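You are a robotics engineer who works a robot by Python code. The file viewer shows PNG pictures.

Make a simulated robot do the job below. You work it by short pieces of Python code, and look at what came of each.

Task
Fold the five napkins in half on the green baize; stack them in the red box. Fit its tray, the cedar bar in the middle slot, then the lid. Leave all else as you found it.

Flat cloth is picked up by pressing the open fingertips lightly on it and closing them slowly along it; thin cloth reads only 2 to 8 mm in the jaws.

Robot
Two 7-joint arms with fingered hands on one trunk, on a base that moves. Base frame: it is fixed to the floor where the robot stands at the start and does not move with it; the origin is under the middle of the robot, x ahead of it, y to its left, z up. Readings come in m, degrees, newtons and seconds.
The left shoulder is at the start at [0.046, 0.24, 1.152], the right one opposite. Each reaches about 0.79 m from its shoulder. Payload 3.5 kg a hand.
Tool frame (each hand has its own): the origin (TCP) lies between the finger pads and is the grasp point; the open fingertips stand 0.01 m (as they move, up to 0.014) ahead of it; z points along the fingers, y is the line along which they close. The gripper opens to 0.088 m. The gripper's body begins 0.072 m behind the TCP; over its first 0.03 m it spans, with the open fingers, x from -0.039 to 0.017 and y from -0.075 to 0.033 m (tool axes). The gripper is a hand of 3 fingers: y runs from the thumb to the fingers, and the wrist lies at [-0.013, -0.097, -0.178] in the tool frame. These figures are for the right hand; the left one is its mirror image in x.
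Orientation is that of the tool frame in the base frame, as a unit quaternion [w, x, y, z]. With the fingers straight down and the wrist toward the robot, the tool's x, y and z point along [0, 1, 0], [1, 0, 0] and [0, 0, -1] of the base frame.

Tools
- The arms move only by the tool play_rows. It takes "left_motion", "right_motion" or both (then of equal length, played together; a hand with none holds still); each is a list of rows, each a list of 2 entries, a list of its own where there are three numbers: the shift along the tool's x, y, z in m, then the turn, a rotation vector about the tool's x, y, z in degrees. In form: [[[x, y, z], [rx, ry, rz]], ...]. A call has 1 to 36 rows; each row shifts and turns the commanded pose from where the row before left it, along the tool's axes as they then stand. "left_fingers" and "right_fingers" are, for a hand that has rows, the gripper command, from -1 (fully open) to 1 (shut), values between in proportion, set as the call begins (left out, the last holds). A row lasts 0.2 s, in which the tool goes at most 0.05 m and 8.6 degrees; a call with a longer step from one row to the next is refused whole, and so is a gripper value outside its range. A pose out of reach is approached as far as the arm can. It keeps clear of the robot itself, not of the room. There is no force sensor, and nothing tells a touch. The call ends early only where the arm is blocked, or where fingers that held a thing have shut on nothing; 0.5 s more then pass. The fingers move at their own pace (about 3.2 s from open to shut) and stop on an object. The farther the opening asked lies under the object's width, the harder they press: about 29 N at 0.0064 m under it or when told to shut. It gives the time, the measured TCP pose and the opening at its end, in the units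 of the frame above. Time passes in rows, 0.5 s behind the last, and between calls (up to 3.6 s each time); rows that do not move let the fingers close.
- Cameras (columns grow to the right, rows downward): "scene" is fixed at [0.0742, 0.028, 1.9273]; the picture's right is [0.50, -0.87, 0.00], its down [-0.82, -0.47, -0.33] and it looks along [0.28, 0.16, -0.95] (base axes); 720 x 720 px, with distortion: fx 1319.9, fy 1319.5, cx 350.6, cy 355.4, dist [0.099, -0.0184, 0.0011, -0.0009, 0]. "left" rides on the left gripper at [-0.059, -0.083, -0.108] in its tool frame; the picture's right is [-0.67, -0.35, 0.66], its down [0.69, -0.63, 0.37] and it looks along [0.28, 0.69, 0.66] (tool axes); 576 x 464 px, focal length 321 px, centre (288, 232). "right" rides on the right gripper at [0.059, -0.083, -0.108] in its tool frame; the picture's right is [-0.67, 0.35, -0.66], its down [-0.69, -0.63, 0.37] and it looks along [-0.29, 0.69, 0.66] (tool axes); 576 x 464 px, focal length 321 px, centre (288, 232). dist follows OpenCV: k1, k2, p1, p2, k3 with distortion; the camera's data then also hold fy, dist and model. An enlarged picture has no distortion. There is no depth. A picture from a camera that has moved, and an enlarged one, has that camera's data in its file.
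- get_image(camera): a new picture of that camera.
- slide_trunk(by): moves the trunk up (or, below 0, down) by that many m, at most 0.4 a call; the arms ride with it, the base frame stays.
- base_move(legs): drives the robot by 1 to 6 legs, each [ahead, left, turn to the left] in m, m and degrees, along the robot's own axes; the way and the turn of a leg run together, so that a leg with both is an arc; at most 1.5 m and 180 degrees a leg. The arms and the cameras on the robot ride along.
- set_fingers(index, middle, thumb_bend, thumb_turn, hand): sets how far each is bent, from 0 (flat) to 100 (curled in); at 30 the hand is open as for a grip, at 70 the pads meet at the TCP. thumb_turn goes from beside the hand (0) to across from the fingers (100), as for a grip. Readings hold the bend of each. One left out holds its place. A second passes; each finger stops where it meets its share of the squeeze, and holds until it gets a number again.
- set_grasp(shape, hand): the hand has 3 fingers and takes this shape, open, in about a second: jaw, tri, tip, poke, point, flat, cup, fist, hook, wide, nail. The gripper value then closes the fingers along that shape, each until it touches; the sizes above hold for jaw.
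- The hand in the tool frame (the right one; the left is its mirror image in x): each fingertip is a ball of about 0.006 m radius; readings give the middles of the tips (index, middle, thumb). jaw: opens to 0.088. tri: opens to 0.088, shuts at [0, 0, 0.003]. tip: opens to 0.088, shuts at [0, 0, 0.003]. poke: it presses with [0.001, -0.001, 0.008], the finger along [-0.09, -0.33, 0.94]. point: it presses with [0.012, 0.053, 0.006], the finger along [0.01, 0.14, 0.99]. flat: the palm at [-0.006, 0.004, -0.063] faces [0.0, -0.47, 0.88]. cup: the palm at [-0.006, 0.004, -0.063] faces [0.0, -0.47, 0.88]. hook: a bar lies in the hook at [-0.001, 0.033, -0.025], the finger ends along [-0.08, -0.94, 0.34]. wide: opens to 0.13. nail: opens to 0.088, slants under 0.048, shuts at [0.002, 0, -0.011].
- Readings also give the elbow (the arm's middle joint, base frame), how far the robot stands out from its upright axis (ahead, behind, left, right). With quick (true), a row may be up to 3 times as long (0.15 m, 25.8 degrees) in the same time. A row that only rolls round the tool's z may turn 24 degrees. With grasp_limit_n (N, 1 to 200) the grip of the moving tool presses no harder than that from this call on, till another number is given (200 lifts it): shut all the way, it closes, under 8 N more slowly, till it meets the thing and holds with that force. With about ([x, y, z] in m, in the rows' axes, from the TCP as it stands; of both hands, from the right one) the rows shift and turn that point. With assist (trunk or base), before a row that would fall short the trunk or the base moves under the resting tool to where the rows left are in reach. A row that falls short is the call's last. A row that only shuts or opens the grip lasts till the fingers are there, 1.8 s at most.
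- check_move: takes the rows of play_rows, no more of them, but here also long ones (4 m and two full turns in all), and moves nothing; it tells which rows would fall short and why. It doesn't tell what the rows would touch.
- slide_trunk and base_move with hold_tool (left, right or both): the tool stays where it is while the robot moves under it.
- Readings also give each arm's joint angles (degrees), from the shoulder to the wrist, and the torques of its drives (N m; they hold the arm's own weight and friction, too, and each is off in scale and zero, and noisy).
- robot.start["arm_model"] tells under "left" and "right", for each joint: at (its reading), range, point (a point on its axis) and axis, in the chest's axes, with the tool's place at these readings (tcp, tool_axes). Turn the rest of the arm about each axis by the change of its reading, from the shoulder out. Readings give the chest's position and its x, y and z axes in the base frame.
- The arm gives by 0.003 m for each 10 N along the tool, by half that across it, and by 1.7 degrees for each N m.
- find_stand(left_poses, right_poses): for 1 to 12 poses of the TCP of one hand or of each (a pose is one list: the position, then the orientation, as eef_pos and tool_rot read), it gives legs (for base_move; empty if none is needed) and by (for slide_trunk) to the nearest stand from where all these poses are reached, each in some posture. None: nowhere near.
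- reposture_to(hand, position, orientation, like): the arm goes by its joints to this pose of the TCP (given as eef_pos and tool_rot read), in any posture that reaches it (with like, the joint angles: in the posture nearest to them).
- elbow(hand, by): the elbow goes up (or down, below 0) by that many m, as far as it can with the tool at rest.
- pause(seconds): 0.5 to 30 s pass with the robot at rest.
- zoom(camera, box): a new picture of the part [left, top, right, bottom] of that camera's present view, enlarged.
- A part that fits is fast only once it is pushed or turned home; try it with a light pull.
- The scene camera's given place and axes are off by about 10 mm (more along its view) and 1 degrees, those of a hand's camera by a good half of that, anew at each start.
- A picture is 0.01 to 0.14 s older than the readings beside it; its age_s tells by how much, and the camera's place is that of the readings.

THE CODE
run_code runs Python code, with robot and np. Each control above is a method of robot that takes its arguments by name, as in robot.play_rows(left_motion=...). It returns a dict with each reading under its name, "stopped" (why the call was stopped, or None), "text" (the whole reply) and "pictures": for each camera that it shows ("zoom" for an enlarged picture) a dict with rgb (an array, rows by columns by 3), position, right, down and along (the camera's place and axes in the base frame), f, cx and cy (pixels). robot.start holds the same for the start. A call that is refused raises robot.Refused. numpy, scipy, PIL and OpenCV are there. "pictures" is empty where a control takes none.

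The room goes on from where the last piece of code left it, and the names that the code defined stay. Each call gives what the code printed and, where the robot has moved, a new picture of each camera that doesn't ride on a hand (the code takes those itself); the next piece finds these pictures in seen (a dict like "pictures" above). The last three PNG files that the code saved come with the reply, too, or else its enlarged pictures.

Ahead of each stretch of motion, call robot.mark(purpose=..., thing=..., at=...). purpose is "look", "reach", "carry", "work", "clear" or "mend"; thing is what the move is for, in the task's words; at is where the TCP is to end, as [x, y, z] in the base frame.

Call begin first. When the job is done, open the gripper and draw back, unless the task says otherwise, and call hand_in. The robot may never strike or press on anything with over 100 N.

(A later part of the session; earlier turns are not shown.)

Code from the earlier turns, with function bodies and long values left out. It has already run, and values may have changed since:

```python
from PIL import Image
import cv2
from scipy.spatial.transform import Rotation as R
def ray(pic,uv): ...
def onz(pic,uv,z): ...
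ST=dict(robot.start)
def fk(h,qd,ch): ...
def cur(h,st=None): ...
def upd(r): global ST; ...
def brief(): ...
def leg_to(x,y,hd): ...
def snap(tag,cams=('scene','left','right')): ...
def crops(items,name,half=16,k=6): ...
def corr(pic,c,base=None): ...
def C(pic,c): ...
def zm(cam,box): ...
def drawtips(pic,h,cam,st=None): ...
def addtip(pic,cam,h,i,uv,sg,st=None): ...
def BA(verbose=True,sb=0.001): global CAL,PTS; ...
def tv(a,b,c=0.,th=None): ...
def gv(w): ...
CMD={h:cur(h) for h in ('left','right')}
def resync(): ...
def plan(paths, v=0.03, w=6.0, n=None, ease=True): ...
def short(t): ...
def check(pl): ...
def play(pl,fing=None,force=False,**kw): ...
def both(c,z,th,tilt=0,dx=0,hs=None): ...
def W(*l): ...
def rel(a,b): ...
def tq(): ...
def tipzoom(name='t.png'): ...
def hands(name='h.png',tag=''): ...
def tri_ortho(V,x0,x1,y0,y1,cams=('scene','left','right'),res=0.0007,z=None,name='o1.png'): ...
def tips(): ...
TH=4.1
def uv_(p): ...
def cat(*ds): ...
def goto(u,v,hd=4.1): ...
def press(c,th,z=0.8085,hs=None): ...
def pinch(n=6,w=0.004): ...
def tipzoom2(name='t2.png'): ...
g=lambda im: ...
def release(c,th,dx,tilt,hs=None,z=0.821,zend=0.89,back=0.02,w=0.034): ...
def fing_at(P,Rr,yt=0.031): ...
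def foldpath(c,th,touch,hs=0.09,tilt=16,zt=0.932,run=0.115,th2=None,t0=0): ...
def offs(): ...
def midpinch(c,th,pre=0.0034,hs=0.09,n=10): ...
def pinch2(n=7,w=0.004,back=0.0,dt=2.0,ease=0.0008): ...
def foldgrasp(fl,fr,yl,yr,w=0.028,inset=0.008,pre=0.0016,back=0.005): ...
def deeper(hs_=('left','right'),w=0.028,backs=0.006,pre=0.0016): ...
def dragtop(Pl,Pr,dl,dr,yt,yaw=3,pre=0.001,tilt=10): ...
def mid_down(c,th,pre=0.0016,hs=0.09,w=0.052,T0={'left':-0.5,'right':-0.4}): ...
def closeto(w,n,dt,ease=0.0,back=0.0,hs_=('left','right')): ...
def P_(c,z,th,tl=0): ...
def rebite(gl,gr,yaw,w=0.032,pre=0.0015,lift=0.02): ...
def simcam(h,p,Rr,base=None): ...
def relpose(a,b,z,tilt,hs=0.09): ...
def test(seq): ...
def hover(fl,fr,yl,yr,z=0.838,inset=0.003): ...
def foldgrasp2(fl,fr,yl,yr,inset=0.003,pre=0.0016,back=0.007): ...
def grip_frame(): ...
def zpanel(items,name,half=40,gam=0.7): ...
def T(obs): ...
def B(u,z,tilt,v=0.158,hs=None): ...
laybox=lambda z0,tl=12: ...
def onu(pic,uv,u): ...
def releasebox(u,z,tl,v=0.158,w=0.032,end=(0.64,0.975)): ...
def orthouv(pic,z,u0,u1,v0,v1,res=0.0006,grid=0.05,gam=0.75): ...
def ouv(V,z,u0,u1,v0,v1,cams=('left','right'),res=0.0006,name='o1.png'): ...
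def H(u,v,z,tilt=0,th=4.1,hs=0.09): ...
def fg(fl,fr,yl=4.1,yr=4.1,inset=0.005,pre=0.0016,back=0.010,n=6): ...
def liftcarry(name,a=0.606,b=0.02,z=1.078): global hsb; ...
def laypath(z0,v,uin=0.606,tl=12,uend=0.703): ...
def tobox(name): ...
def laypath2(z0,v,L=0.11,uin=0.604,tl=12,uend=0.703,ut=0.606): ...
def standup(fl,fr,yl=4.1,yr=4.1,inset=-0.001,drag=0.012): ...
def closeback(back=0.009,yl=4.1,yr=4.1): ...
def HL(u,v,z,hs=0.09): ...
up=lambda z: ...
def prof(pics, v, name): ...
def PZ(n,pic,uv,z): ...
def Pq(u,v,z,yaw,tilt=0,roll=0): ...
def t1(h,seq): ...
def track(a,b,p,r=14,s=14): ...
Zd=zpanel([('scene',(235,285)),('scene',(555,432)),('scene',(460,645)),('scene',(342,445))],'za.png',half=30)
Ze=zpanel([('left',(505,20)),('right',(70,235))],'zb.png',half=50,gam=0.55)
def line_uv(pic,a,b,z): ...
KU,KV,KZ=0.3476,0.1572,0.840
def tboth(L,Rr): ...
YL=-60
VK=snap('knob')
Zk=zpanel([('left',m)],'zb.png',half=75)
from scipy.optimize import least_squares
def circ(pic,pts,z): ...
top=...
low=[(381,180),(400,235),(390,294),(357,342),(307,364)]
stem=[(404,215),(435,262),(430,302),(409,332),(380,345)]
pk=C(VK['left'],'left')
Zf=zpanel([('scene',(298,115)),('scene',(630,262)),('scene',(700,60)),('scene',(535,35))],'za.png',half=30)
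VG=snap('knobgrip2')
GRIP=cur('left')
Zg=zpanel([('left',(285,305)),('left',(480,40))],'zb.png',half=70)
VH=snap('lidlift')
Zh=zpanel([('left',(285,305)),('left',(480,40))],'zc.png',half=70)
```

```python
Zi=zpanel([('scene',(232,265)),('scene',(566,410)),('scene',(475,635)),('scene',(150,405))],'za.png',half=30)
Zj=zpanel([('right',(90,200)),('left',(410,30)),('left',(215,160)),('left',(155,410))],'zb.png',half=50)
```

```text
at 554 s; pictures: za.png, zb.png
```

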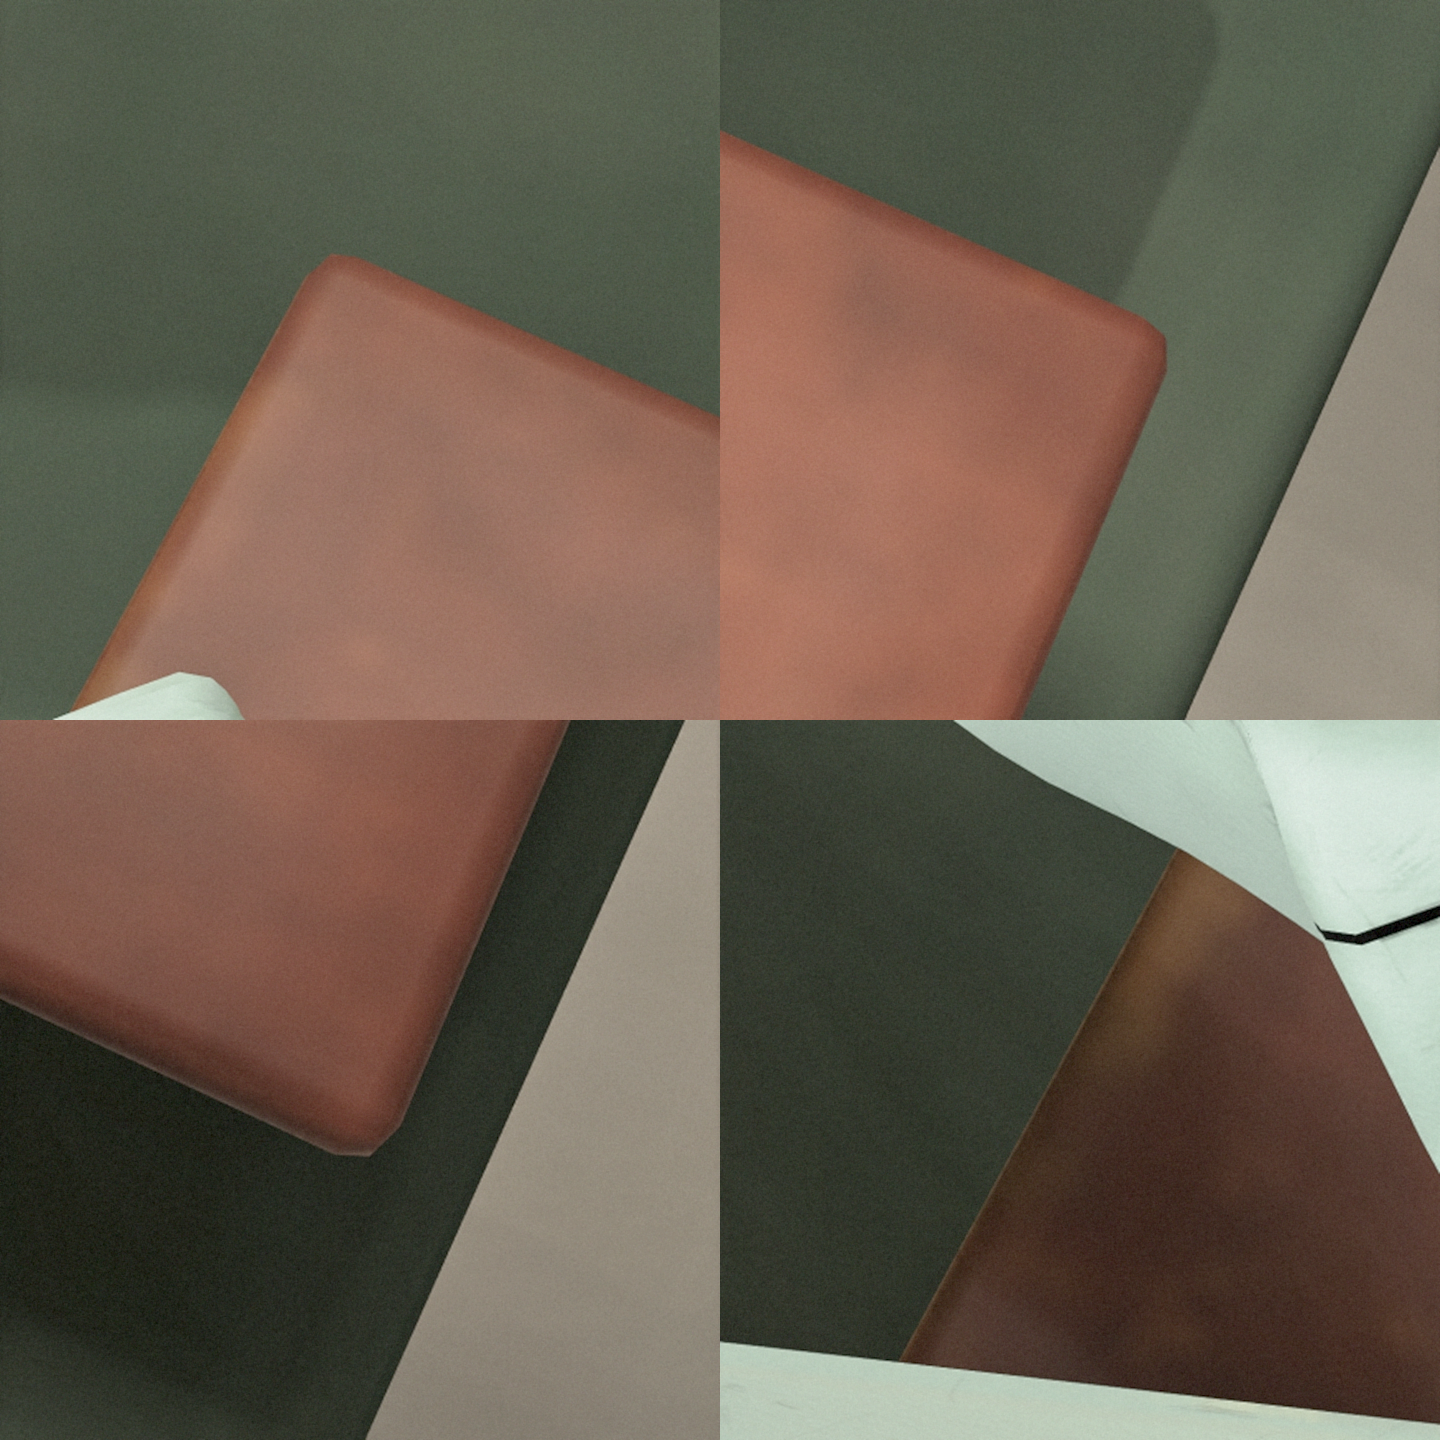

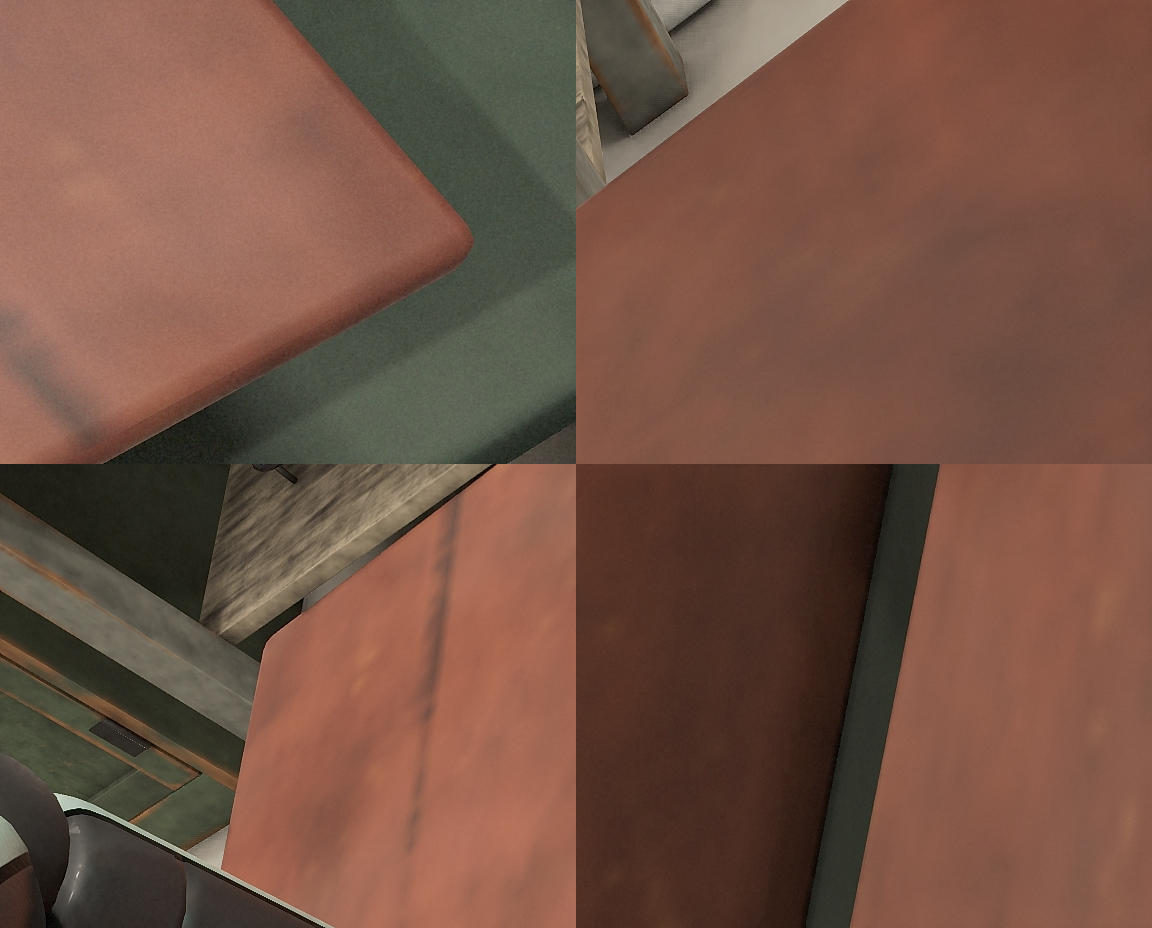

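```python
Rt=R.from_euler('z',TH,degrees=True)
def sil(pic,pts,c,Rl,h,rr):
    o=np.array(pic['position']);D=ray(pic,np.array(pts,float));out=[]
    ol=Rl.inv().apply(o-c)
    for d in D:
        dl=Rl.inv().apply(d/np.linalg.norm(d))
        t0=-ol[2]/dl[2];ts=t0+np.linspace(-0.012,0.012,241)/abs(dl[2])
        q=np.abs(ol+ts[:,None]*dl)-(h-rr)
        s=np.linalg.norm(np.maximum(q,0),axis=1)+np.minimum(q.max(1),0)-rr
        # signed: if the ray pierces the plate, use its depth in the plane
        p0=np.abs(ol+t0*dl)[:2]-h[:2]
        out.append(s.min() if s.min()>-0.0035 else min(s.min(),p0.max()))
    return np.array(out)
def lidfit(obs,x0,h,rr=0.003,free=(0,1,2,3,4,5)):
    x0=np.array(x0,float);free=list(free)
    def f(y):
        x=x0.copy();x[free]=y
        c=tv(x[0],x[1],x[2]);Rl=Rt*R.from_rotvec(x[3:6],degrees=True);hh=h if len(x)==6 else np.r_[x[6:8],h[2]]
        return np.concatenate([sil(p,q,c,Rl,hh,rr) for p,q in obs])
    s=least_squares(f,x0[free],x_scale=np.array([.001,.001,.001,.3,.3,.3,.001,.001])[free],diff_step=None)
    x=x0.copy();x[free]=s.x;print(x.round(4),'res mm',(s.fun*1000).round(1));return x
H=np.array([0.1074,0.1622,0.004])
obs0=[(Zd[0],[(360,280),(718,443),(312,292),(78,718)]),(Zd[1],[(2,108),(428,303),(450,362),(293,718)]),(Zd[2],[(612,2),(412,452),(2,306),(350,476)]),
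      (Ze[1],[(864-576,1),(1018-576,177),(1012-576,214),(2,459)]),(Ze[0],[(132,60),(574,155)]),(Zg[1] if False else C(VK['left'],'left'),[(575,277),(488,36),(480,34),(255,163),(246,172),(217,462)])]
xl0=lidfit(obs0,[0.3476,0.1572,0.8135,0,0,0,0.1074,0.1622],H,free=range(8))
H=np.r_[xl0[6:8],0.004]
obs1=[(Zi[0],[(358,257),(718,417),(303,277),(73,708)]),(Zi[1],[(2,131),(428,321),(446,372),(302,718)]),(Zi[2],[(570,2),(402,404),(2,278),(335,434)]),(Zi[3],[(458,130),(181,640)]),
      (Zj[0],[(274,1),(466,223),(466,258),(104,462)]),(Zj[1],[(2,209),(272,1)]),(Zj[2],[(496,1),(280,166),(262,190),(222,403)]),(Zj[3],[(364,1),(274,462)]),(Zh[1],[(245,1),(474,462)])]
xl1=lidfit(obs1,[0.355,0.155,0.852,0,0,0],H)
print(uv_(cur('left')[0]),cur('left')[0][2])
```

```text
[ 0.349   0.1579  0.8107 -0.7185 -0.5704 -0.2984  0.1065  0.1626] res mm [-0.5 -0.4  0.2 -0.1 -0.5 -0.5 -0.3  0.   0.5  0.9  1.1  1.1 -0.4 -0.7 -1.1 -0.7  1.3  0.5 -3.2  0.8  0.4  0.2  1.3  0.7]
[0.3525 0.1555 0.8557 1.3548 0.5468 1.1593] res mm [ 0.5  0.4 -0.6 -0.8  0.1 -0.  -0.2 -0.1  0.1  0.1  0.2  0.2 -0.7 -0.6  0.2  0.  -1.  -1.   0.   0.4 -0.6 -1.   0.5  0.2  0.3  0.2  0.3  0.7]
[0.3511 0.1579] 0.869
at 554 s; pictures: none, as the robot has not moved
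```

```python
obs0[-1]=(obs0[-1][0],obs0[-1][1][1:])
for rr in (0.002,0.003):
  for th in (0.003,0.004):
    print(rr,th)
    Hh=np.array([0.1074,0.1622,th]);x_=lidfit(obs0,[0.3476,0.1572,0.8135,0,0,0,0.1074,0.1622],Hh,rr=rr,free=range(8))
    lidfit(obs1,[0.355,0.155,0.852,0,0,0],np.r_[x_[6:8],th],rr=rr)
print('box')
zr=0.9265
for n,pic,p in [('left out',Zf[0],(440,2)),('left out',Zf[0],(250,352)),('right out',Zf[1],(1372-720,2)),('right out',Zf[1],(1200-720,385)),('far out',Zf[2],(2,790-720)),('far out',Zf[2],(685,1066-720)),
                ('near in',Zf[0],(430,334)),('near in',Zf[0],(718,457)),('near in',Zf[1],(2,86)),('near in',Zf[1],(1090-720,241)),('far in',Zf[2],(2,890-720)),('far in',Zf[2],(650,1170-720)),('near out',Zf[0],(255,378)),('near out',Zf[1],(1185-720,402))]:
    PZ(n,pic,p,zr)
```

```text
0.002 0.003
[ 0.348   0.1574  0.812  -0.3096 -0.3996 -0.0298  0.1072  0.1622] res mm [-0.  -0.1  0.1 -0.1 -0.7 -0.8  0.1  0.3  0.   0.2  0.1  0.1 -0.5 -0.9 -0.7 -0.5  1.1  0.9 -0.2  0.   0.9  1.5  0.3]
[0.3523 0.1552 0.8565 1.4473 0.8136 1.2512] res mm [ 0.2  0.  -0.3 -0.5 -0.5 -0.7  0.1  0.2  0.1  0.1 -0.3 -0.2 -0.3 -0.2 -0.3 -0.5 -1.1 -0.6 -0.1  0.2 -0.2 -0.3  0.6  0.3  0.2  0.2 -0.5 -0.2]
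0.002 0.004
[ 0.3478  0.1574  0.8115 -0.2936 -0.5582 -0.0292  0.1069  0.162 ] res mm [ 0.1  0.1  0.1 -0.1 -0.5 -0.6  0.2  0.4  0.2  0.3  0.   0.1 -0.4 -0.8 -0.8 -0.6  0.8  0.5 -0.1 -0.   0.4  1.2  0. ]
[0.3523 0.1552 0.8559 1.5169 0.8238 1.2503] res mm [ 0.3  0.2 -0.2 -0.4 -0.3 -0.4  0.3  0.3  0.3  0.3 -0.3 -0.2 -0.2 -0.1 -0.1 -0.3 -0.9 -0.8 -0.1  0.1 -0.2 -0.4  0.6  0.3  0.1 -0.  -0.2  0.1]
0.003 0.003
[ 0.3481  0.1574  0.8123 -0.3279 -0.3105 -0.0363  0.1075  0.1624] res mm [-0.1 -0.2  0.1 -0.1 -0.8 -0.9  0.   0.2 -0.   0.1  0.2  0.2 -0.6 -0.9 -0.6 -0.4  1.3  1.1 -0.3  0.   1.1  1.6  0.5]
[0.3524 0.1553 0.8567 1.4039 0.8233 1.2443] res mm [ 0.1 -0.  -0.4 -0.5 -0.6 -0.7  0.1  0.1  0.1  0.1 -0.2 -0.2 -0.4 -0.2 -0.3 -0.6 -0.9 -0.5 -0.   0.2 -0.2 -0.3  0.5  0.3  0.3  0.3 -0.6 -0.3]
0.003 0.004
[ 0.3479  0.1574  0.8117 -0.3167 -0.475  -0.0368  0.1072  0.1622] res mm [ 0.   0.   0.1 -0.1 -0.6 -0.7  0.1  0.3  0.1  0.2  0.1  0.1 -0.5 -0.8 -0.7 -0.5  0.9  0.7 -0.2 -0.   0.6  1.3  0.2]
[0.3524 0.1553 0.856  1.4706 0.8232 1.2438] res mm [ 0.2  0.1 -0.3 -0.4 -0.4 -0.5  0.2  0.2  0.2  0.2 -0.2 -0.2 -0.3 -0.1 -0.2 -0.4 -0.9 -0.7 -0.1  0.1 -0.2 -0.4  0.6  0.3  0.1  0.1 -0.3 -0. ]
box
left out [0.6012 0.316 ]
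left out [0.57   0.3155]
right out [ 0.6038 -0.003 ]
right out [ 0.572  -0.0029]
far out [0.778  0.0617]
far out [0.7781 0.0095]
near in [0.5769 0.3047]
near in [0.577  0.2821]
near in [0.5784 0.0347]
near in [0.5787 0.0078]
far in [0.7702 0.0587]
far in [0.769  0.0087]
near out [0.5683 0.3142]
near out [ 0.5704 -0.0025]
at 554 s; pictures: none, as the robot has not moved
```

```python
lidc=tv(0.3523,0.1552,0.856);lidR=Rt*R.from_rotvec([1.6,1.0,1.26],degrees=True)
pc,Rc=CMD['left']
REL=(Rc.inv().apply(lidc-pc),Rc.inv()*lidR)   # lid in the commanded tool frame
def Plid(u,v,z,yaw=0.36,rx=0,ry=0):
    Rl=Rt*R.from_rotvec([rx,ry,yaw],degrees=True);Rr=Rl*REL[1].inv()
    return (tv(u,v,z)-Rr.apply(REL[0]),Rr)
BU,BV=0.6733,0.1568
wp=[Plid(0.375,0.156,0.915,0.8,0.8,0.5),Plid(0.43,0.1565,0.963),Plid(0.55,BV,0.972),Plid(0.655,BV,0.966),Plid(BU,BV,0.951)]
robot.mark(purpose='carry',thing='lid',at=[float(x) for x in wp[-1][0]])
pl=plan({'left':wp},v=0.026);play(pl);tips();print(ST['left_joint angles'],ST['left_elbow'],uv_(cur('left')[0]))
VO=snap('lidover');Image.fromarray(np.hstack([VO['left']['rgb'],VO['right']['rgb']])).save('h.png')
```

```text
left at [0.6592 0.2077 0.9648] err mm [-0.5  1.2 -0.1] deg [-0.  -0.1  0. ] open 0.0175 rows 18
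L [[-0.0046, 0.0137, 0.0037], [0.0089, 0.0114, 0.0022], [-0.0003, -0.0113, 0.0009]] [64.0, 67.0, 62.0, 100.0] 
R [[0.0052, 0.0231, 0.004], [-0.0088, 0.0242, 0.0029], [-0.0001, -0.024, 0.0032]] [54.0, 54.0, 56.0, 100.0]
[87.7, 24.4, -26.4, 60.0, 96.7, -98.0, 8.5] [0.376, 0.423, 1.024] [0.6724 0.16  ]
at 559 s; pictures: scene, h.png
```

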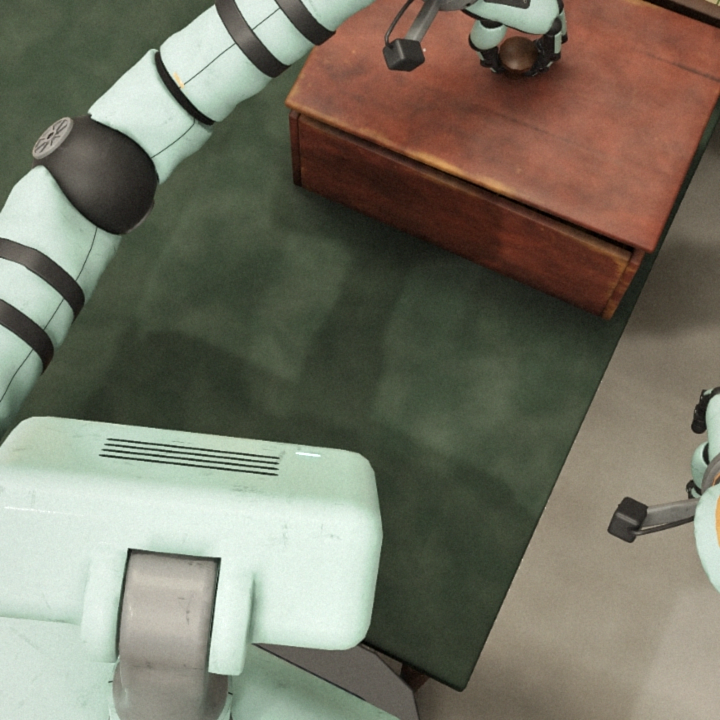

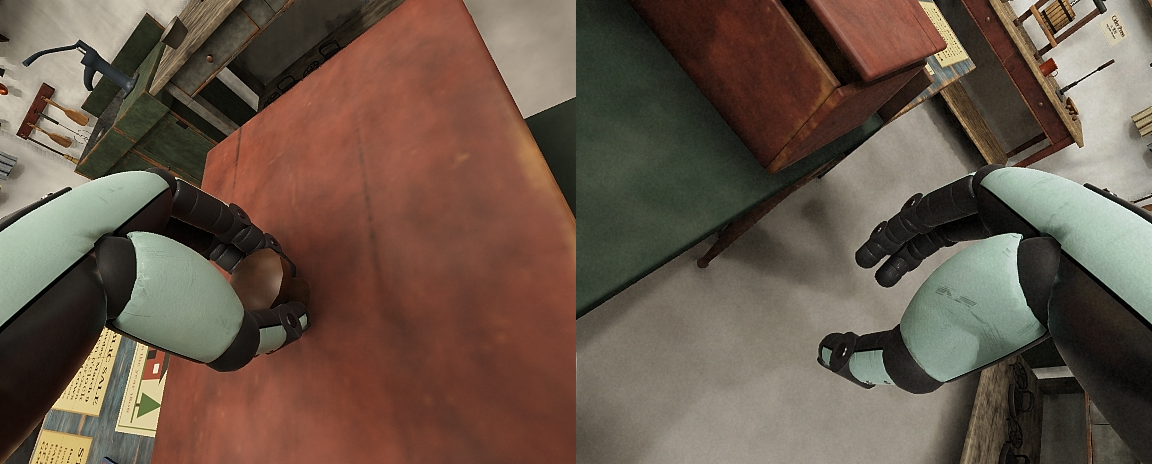

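```python
Zm=zpanel([('scene',(298,105)),('scene',(642,248)),('scene',(690,30)),('scene',(365,25))],'za.png',half=30)
Zn=zpanel([('right',(280,70)),('right',(345,45)),('left',(215,160)),('left',(480,40))],'zb.png',half=48)
```

```text
at 559 s; pictures: za.png, zb.png
```

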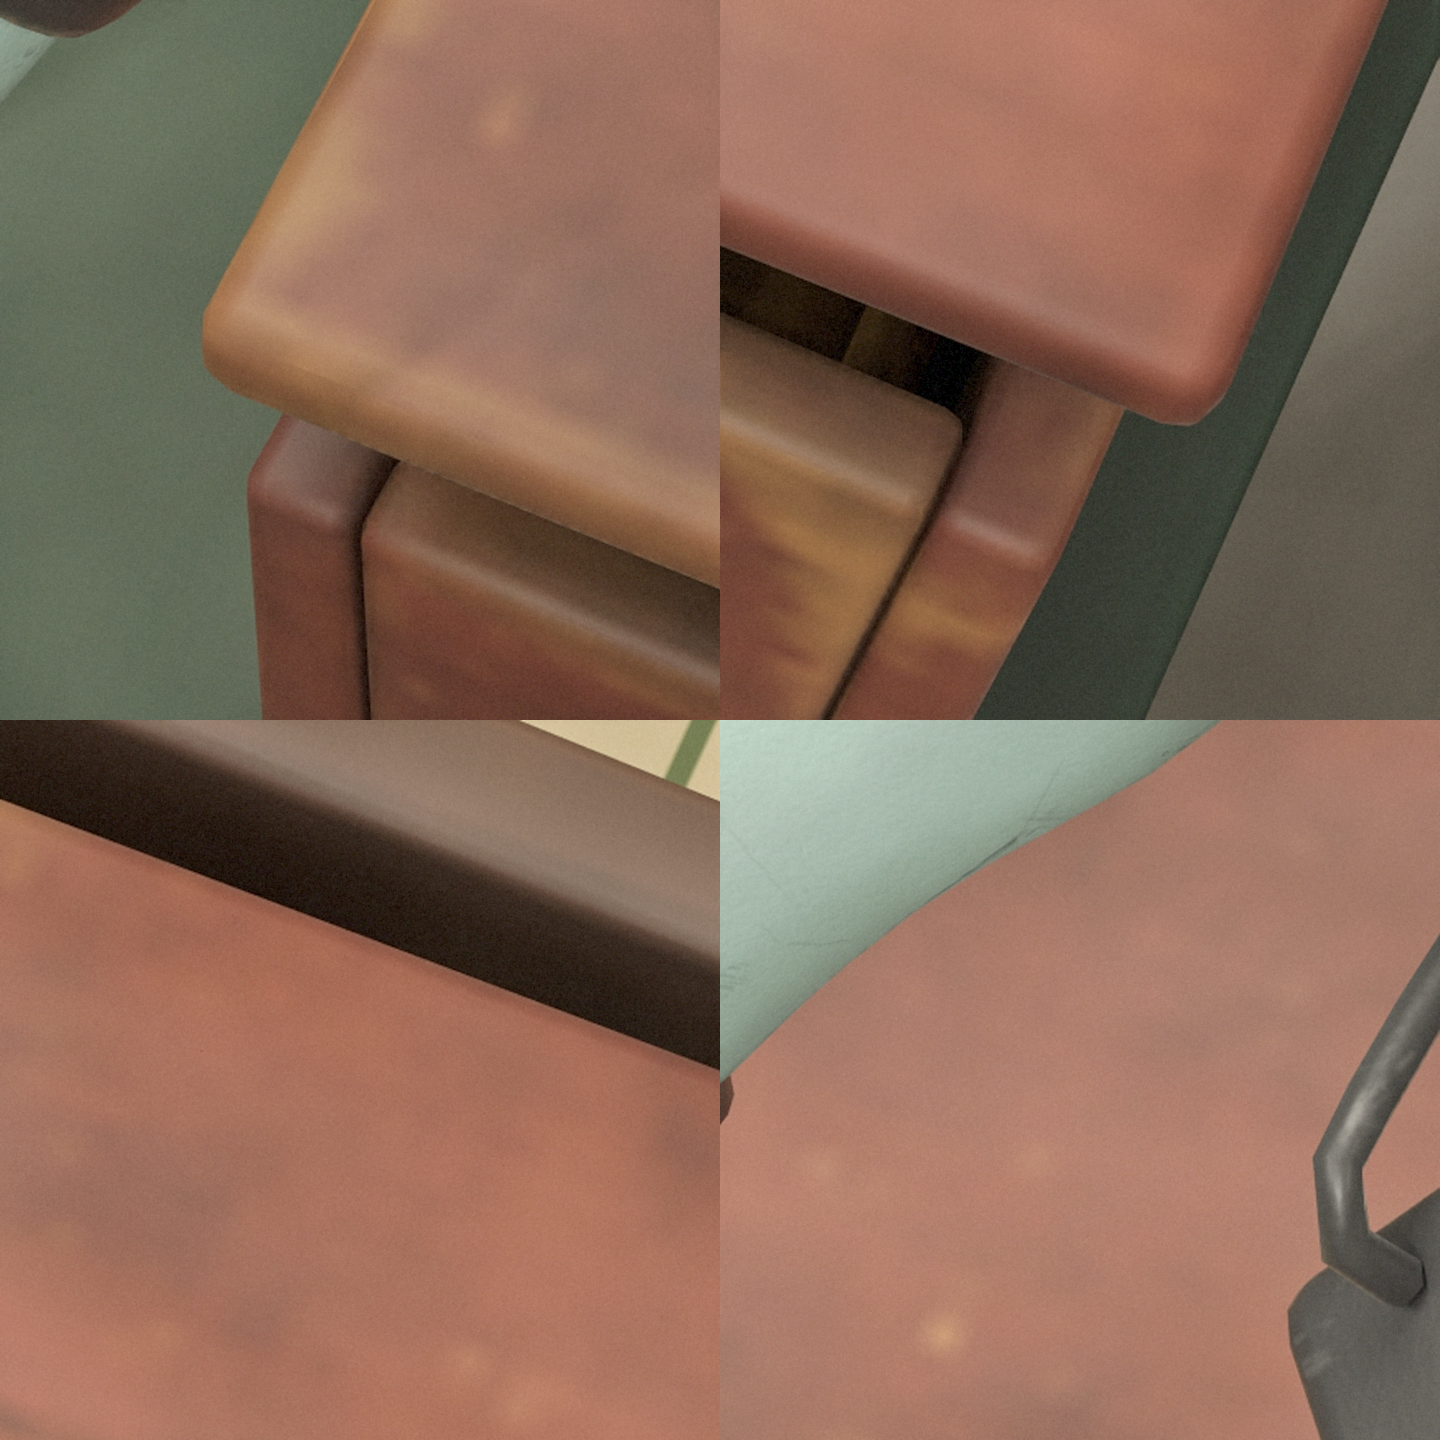

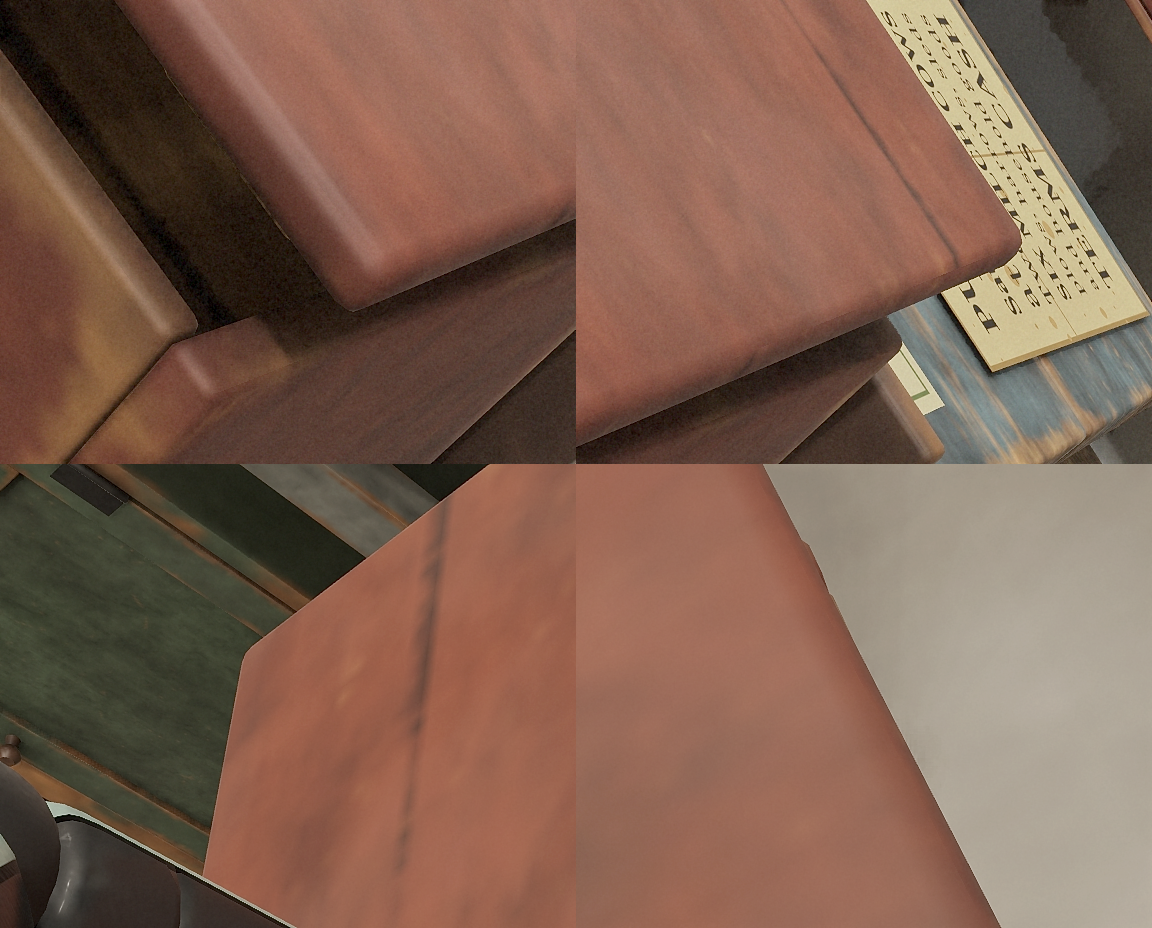

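```python
H=np.array([0.1071,0.1621,0.004])
pl_=C(VO['left'],'left')
oS=[(Zm[0],[(369,1),(208,305),(228,388),(718,587)]),(Zm[1],[(2,247),(435,421),(512,376),(667,1)]),(Zm[2],[(2,81),(718,349)])]
oR=[(Zn[0],[(118,1),(335,296),(362,308),(574,219)]),(Zn[1],[(2,447),(432,264),(440,227),(291,1)])]
oL=[(Zn[2],[(489,1),(252,183),(243,197),(203,409)]),(Zn[3],[(188,1),(424,462)]),(pl_,[(154,462),(576,222)])]
x2=lidfit(oS+oR+oL,[BU,BV,0.951,0,0,0.4],H,rr=0.0025)
x2b=lidfit(oS+oR,[BU,BV,0.951,0,0,0.4],H,rr=0.0025)
print('box corners')
T([(Zm[1],(1040-720,555)),(Zn[0],(210,388))])
T([(Zm[1],(958-720,425)),(Zn[0],(197,322))])
print('lid corner');T([(Zm[1],(1198-720,388)),(Zn[0],(368,272))])
PZ('box far right via right cam',Zn[1],(902-576,345),0.926)
PZ('box near right via right cam',Zn[0],(210,388),0.926)
```

```text
[ 0.6749  0.1571  0.9518 -0.7643 -0.1267  1.2985] res mm [ 0.1 -0.1 -0.6 -0.4  0.2  0.2  0.4  0.4 -0.2 -0.3 -0.2  0.2 -0.1 -0.2  0.1 -0.   0.8  1.6 -1.3 -0.8  0.1  0.3 -0.4 -0.  -1.2  0.3]
[ 0.6742  0.1568  0.9533 -0.4797 -0.2834  1.2742] res mm [-0.2 -0.4 -0.2 -0.2 -0.2 -0.2  0.1  0.1 -0.4 -0.3  0.1  0.3 -0.2 -0.3 -0.  -0.3 -0.1  0.5]
box corners
u,v,z [ 0.5694 -0.0014  0.9299] [0.0004, 0.0004]
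u,v,z [0.5757 0.0071 0.9304] [0.0003, 0.0003]
lid corner
u,v,z [ 0.5724 -0.0054  0.9555] [0.0006, 0.0006]
box far right via right cam [0.7905 0.001 ]
box near right via right cam [0.5757 0.0004]
at 559 s; pictures: none, as the robot has not moved
```

```python
lidc=tv(0.6742,0.1568,0.9528);lidR=Rt*R.from_rotvec([-0.5,-0.15,1.28],degrees=True)
pc,Rc=CMD['left'];REL=(Rc.inv().apply(lidc-pc),Rc.inv()*lidR)
BU,BV=0.6724,0.1568
w=Plid(BU,BV,0.9445)
robot.mark(purpose='carry',thing='lid',at=[float(x) for x in Plid(BU,BV,0.934)[0]])
play(plan({'left':[w]},v=0.003,w=0.35));print(uv_(cur('left')[0]),ST['left_joint torques'])
Zm=zpanel([('scene',(298,110)),('scene',(640,252)),('scene',(690,35))],'za.png',half=30)
Zn=zpanel([('right',(280,70)),('right',(345,45))],'zb.png',half=48)
```

```text
left at [0.6576 0.2073 0.9567] err mm [-0.4  1.   0. ] deg [-0.   0.1  0.1] open 0.0175 rows 4
[0.6707 0.1598] [20.24, 4.19, 5.39, 3.66, 0.28, 0.82, 0.09]
at 560 s; pictures: scene, za.png, zb.png
```

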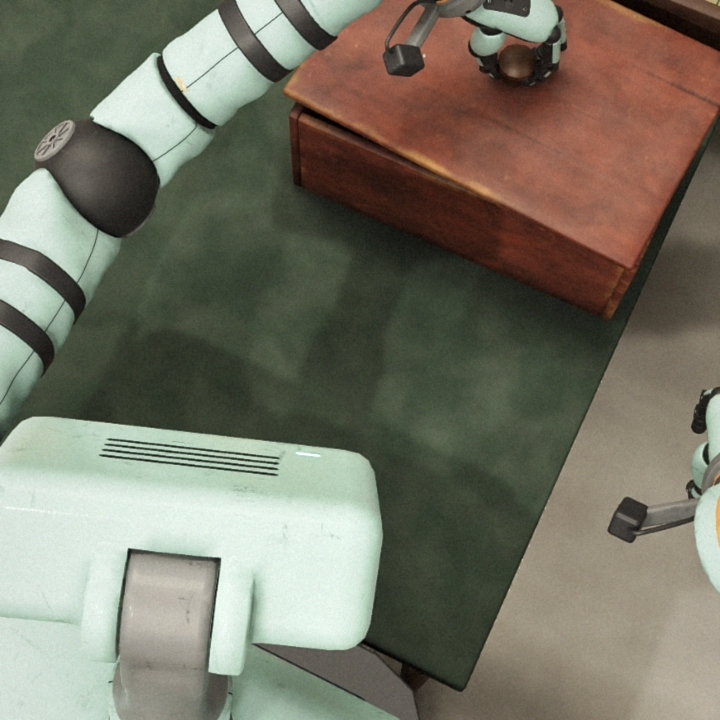

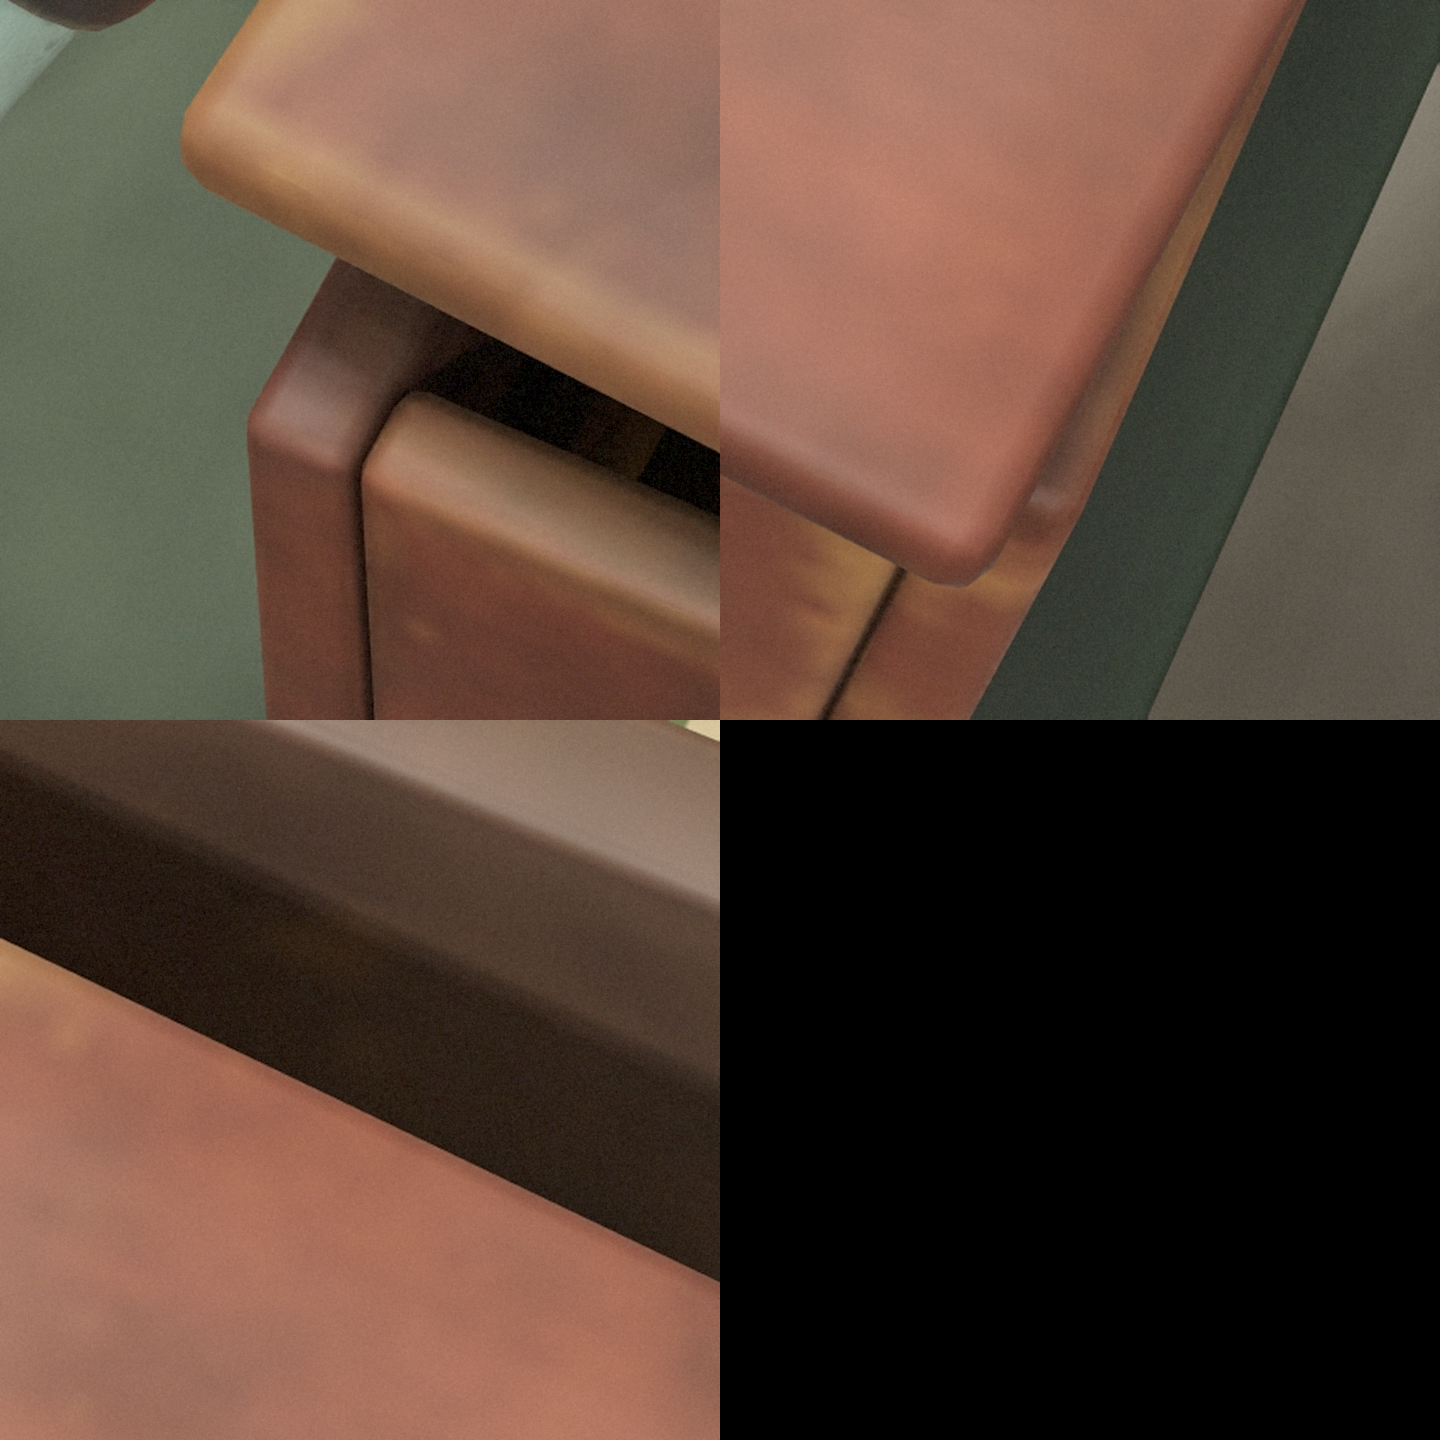

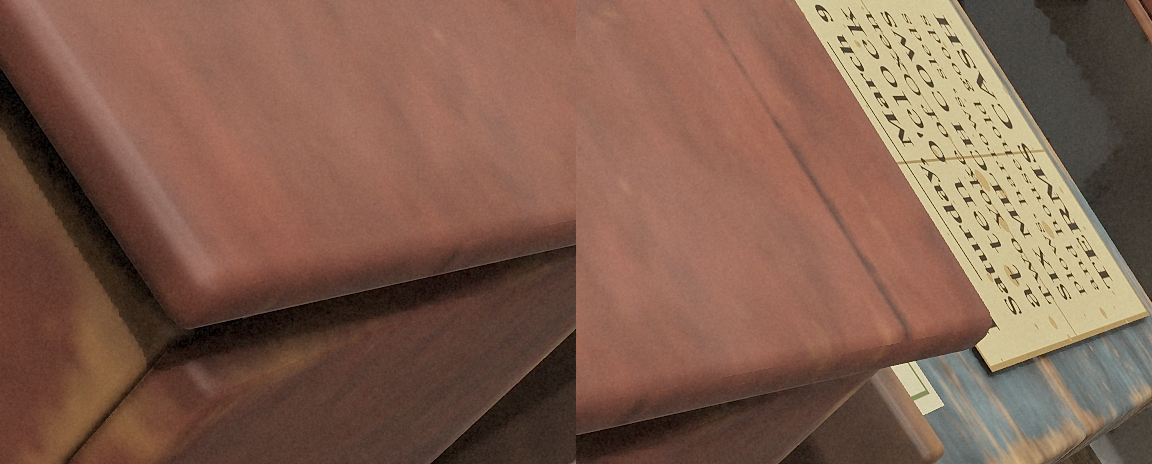

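```python
oS=[(Zm[0],[(258,1),(186,112),(207,189),(718,451)]),(Zm[1],[(2,478),(215,582),(278,555),(575,5)]),(Zm[2],[(2,219),(718,561)])]
oR=[(Zn[0],[(1,72),(168,312),(195,328),(574,245)]),(Zn[1],[(2,434),(398,347),(414,315),(220,1)])]
x3=lidfit(oS+oR,[BU,BV,0.944,0,0,-4],H,rr=0.0025)
V=snap('lidturn');Image.fromarray(np.hstack([V['left']['rgb'],V['right']['rgb']])).save('h.png')
Zm2=zpanel([('scene',(298,110)),('scene',(640,252))],'za.png',half=30)
Zk2=zpanel([('left',(275,290)),('right',(280,70))],'zb.png',half=60)
tips()
```

```text
[ 0.6726  0.1562  0.9452  0.0962 -1.0438 -3.9052] res mm [-0.3 -0.4 -0.4 -0.3 -0.1 -0.4  0.3  0.2 -0.5 -0.5  0.5  0.1 -0.2 -0.3 -0.3 -0.6 -0.3  0.4]
L [[-0.0065, 0.0138, 0.0016], [0.0104, 0.012, 0.0029], [0.0013, -0.011, 0.0014]] [65.0, 67.0, 62.0, 100.0] 
R [[0.0052, 0.0231, 0.004], [-0.0088, 0.0242, 0.0029], [-0.0001, -0.024, 0.0032]] [54.0, 54.0, 56.0, 100.0]
at 560 s; pictures: h.png, za.png, zb.png
```

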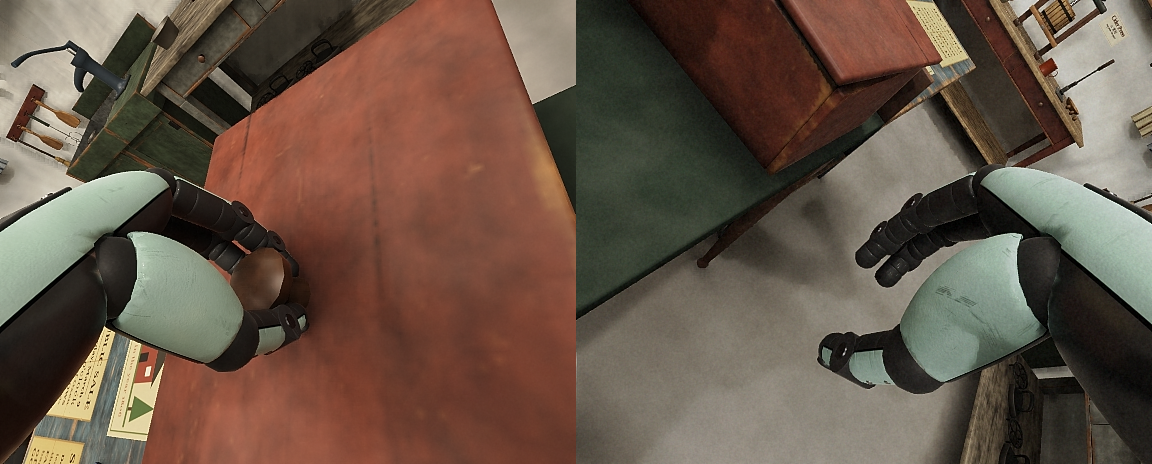

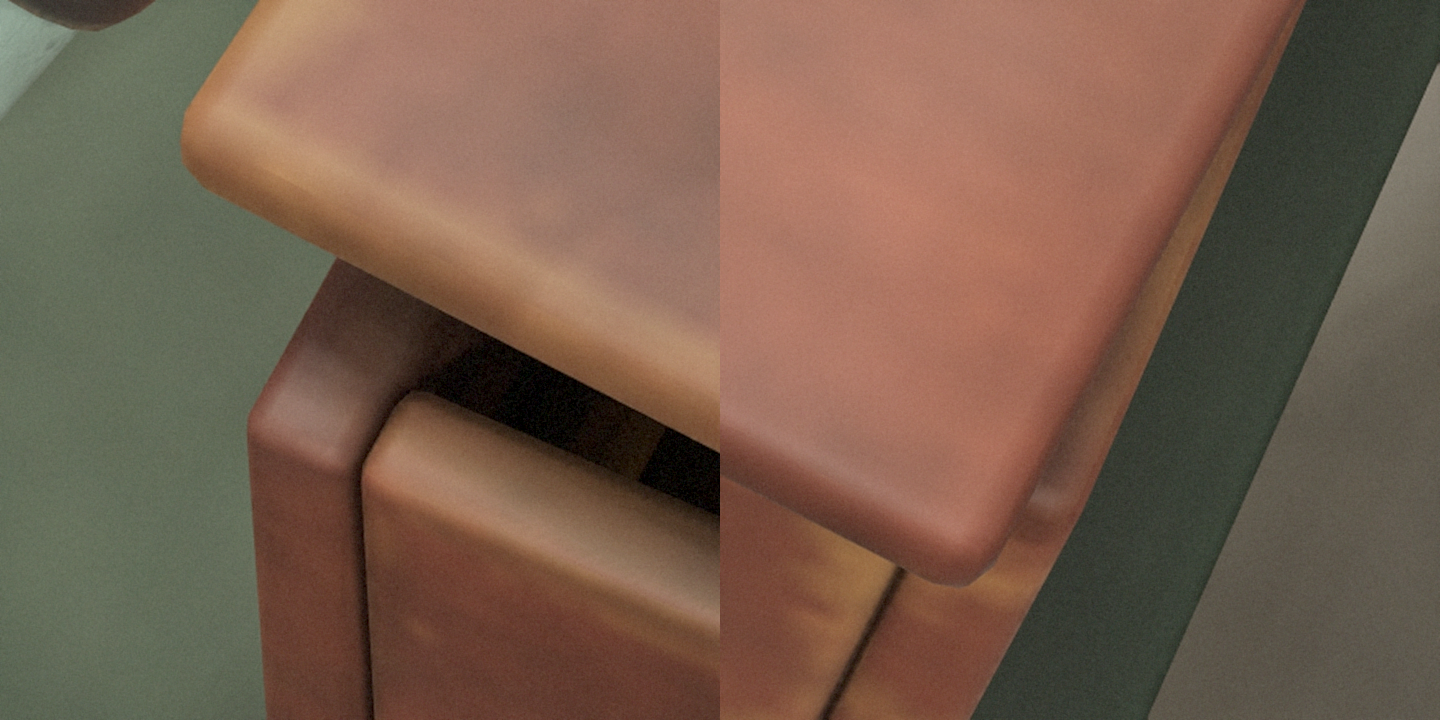

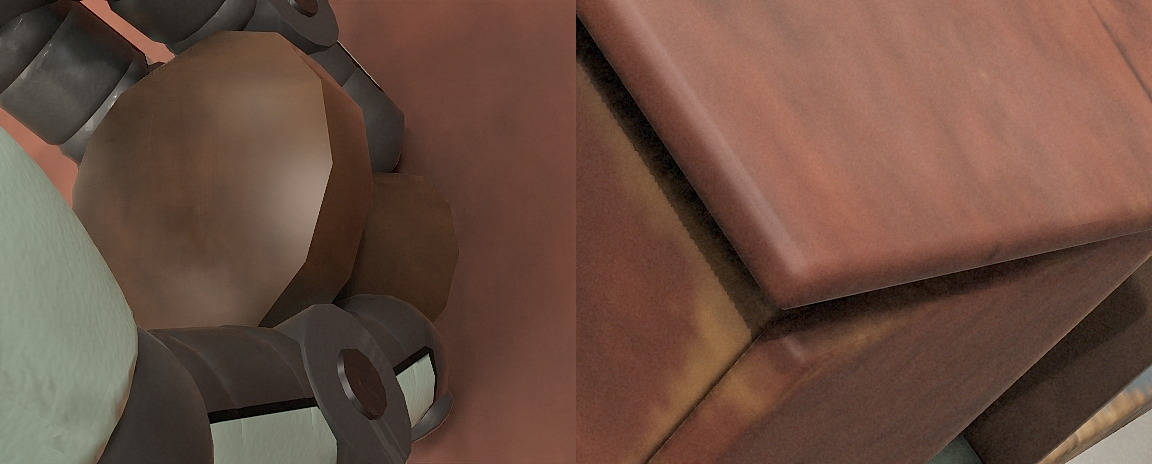

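```python
tiles=[]
for k in range(3):
    upd(robot.pause(seconds=0.5));tips()
    z=zm('scene',[268,80,328,140]);tiles.append(cv2.resize(z['rgb'],(480,480)))
Image.fromarray(np.hstack(tiles)).save('za.png')
```

```text
L [[-0.0064, 0.013, 0.002], [0.0091, 0.0103, 0.002], [0.001, -0.0107, 0.0009]] [65.0, 67.0, 62.0, 100.0] 
R [[0.0052, 0.0231, 0.004], [-0.0088, 0.0242, 0.0029], [-0.0001, -0.024, 0.0032]] [54.0, 54.0, 56.0, 100.0]
L [[-0.0064, 0.013, 0.002], [0.0087, 0.0096, 0.0024], [0.001, -0.0107, 0.0009]] [65.0, 68.0, 62.0, 100.0] 
R [[0.0052, 0.0231, 0.004], [-0.0088, 0.0242, 0.0029], [-0.0001, -0.024, 0.0032]] [54.0, 54.0, 56.0, 100.0]
L [[-0.005, 0.0134, 0.003], [0.0087, 0.0096, 0.0024], [0.001, -0.0107, 0.0009]] [64.0, 67.0, 63.0, 100.0] 
R [[0.0052, 0.0231, 0.004], [-0.0088, 0.0242, 0.0029], [-0.0001, -0.024, 0.0032]] [54.0, 54.0, 56.0, 100.0]
at 562 s; pictures: scene, za.png
```

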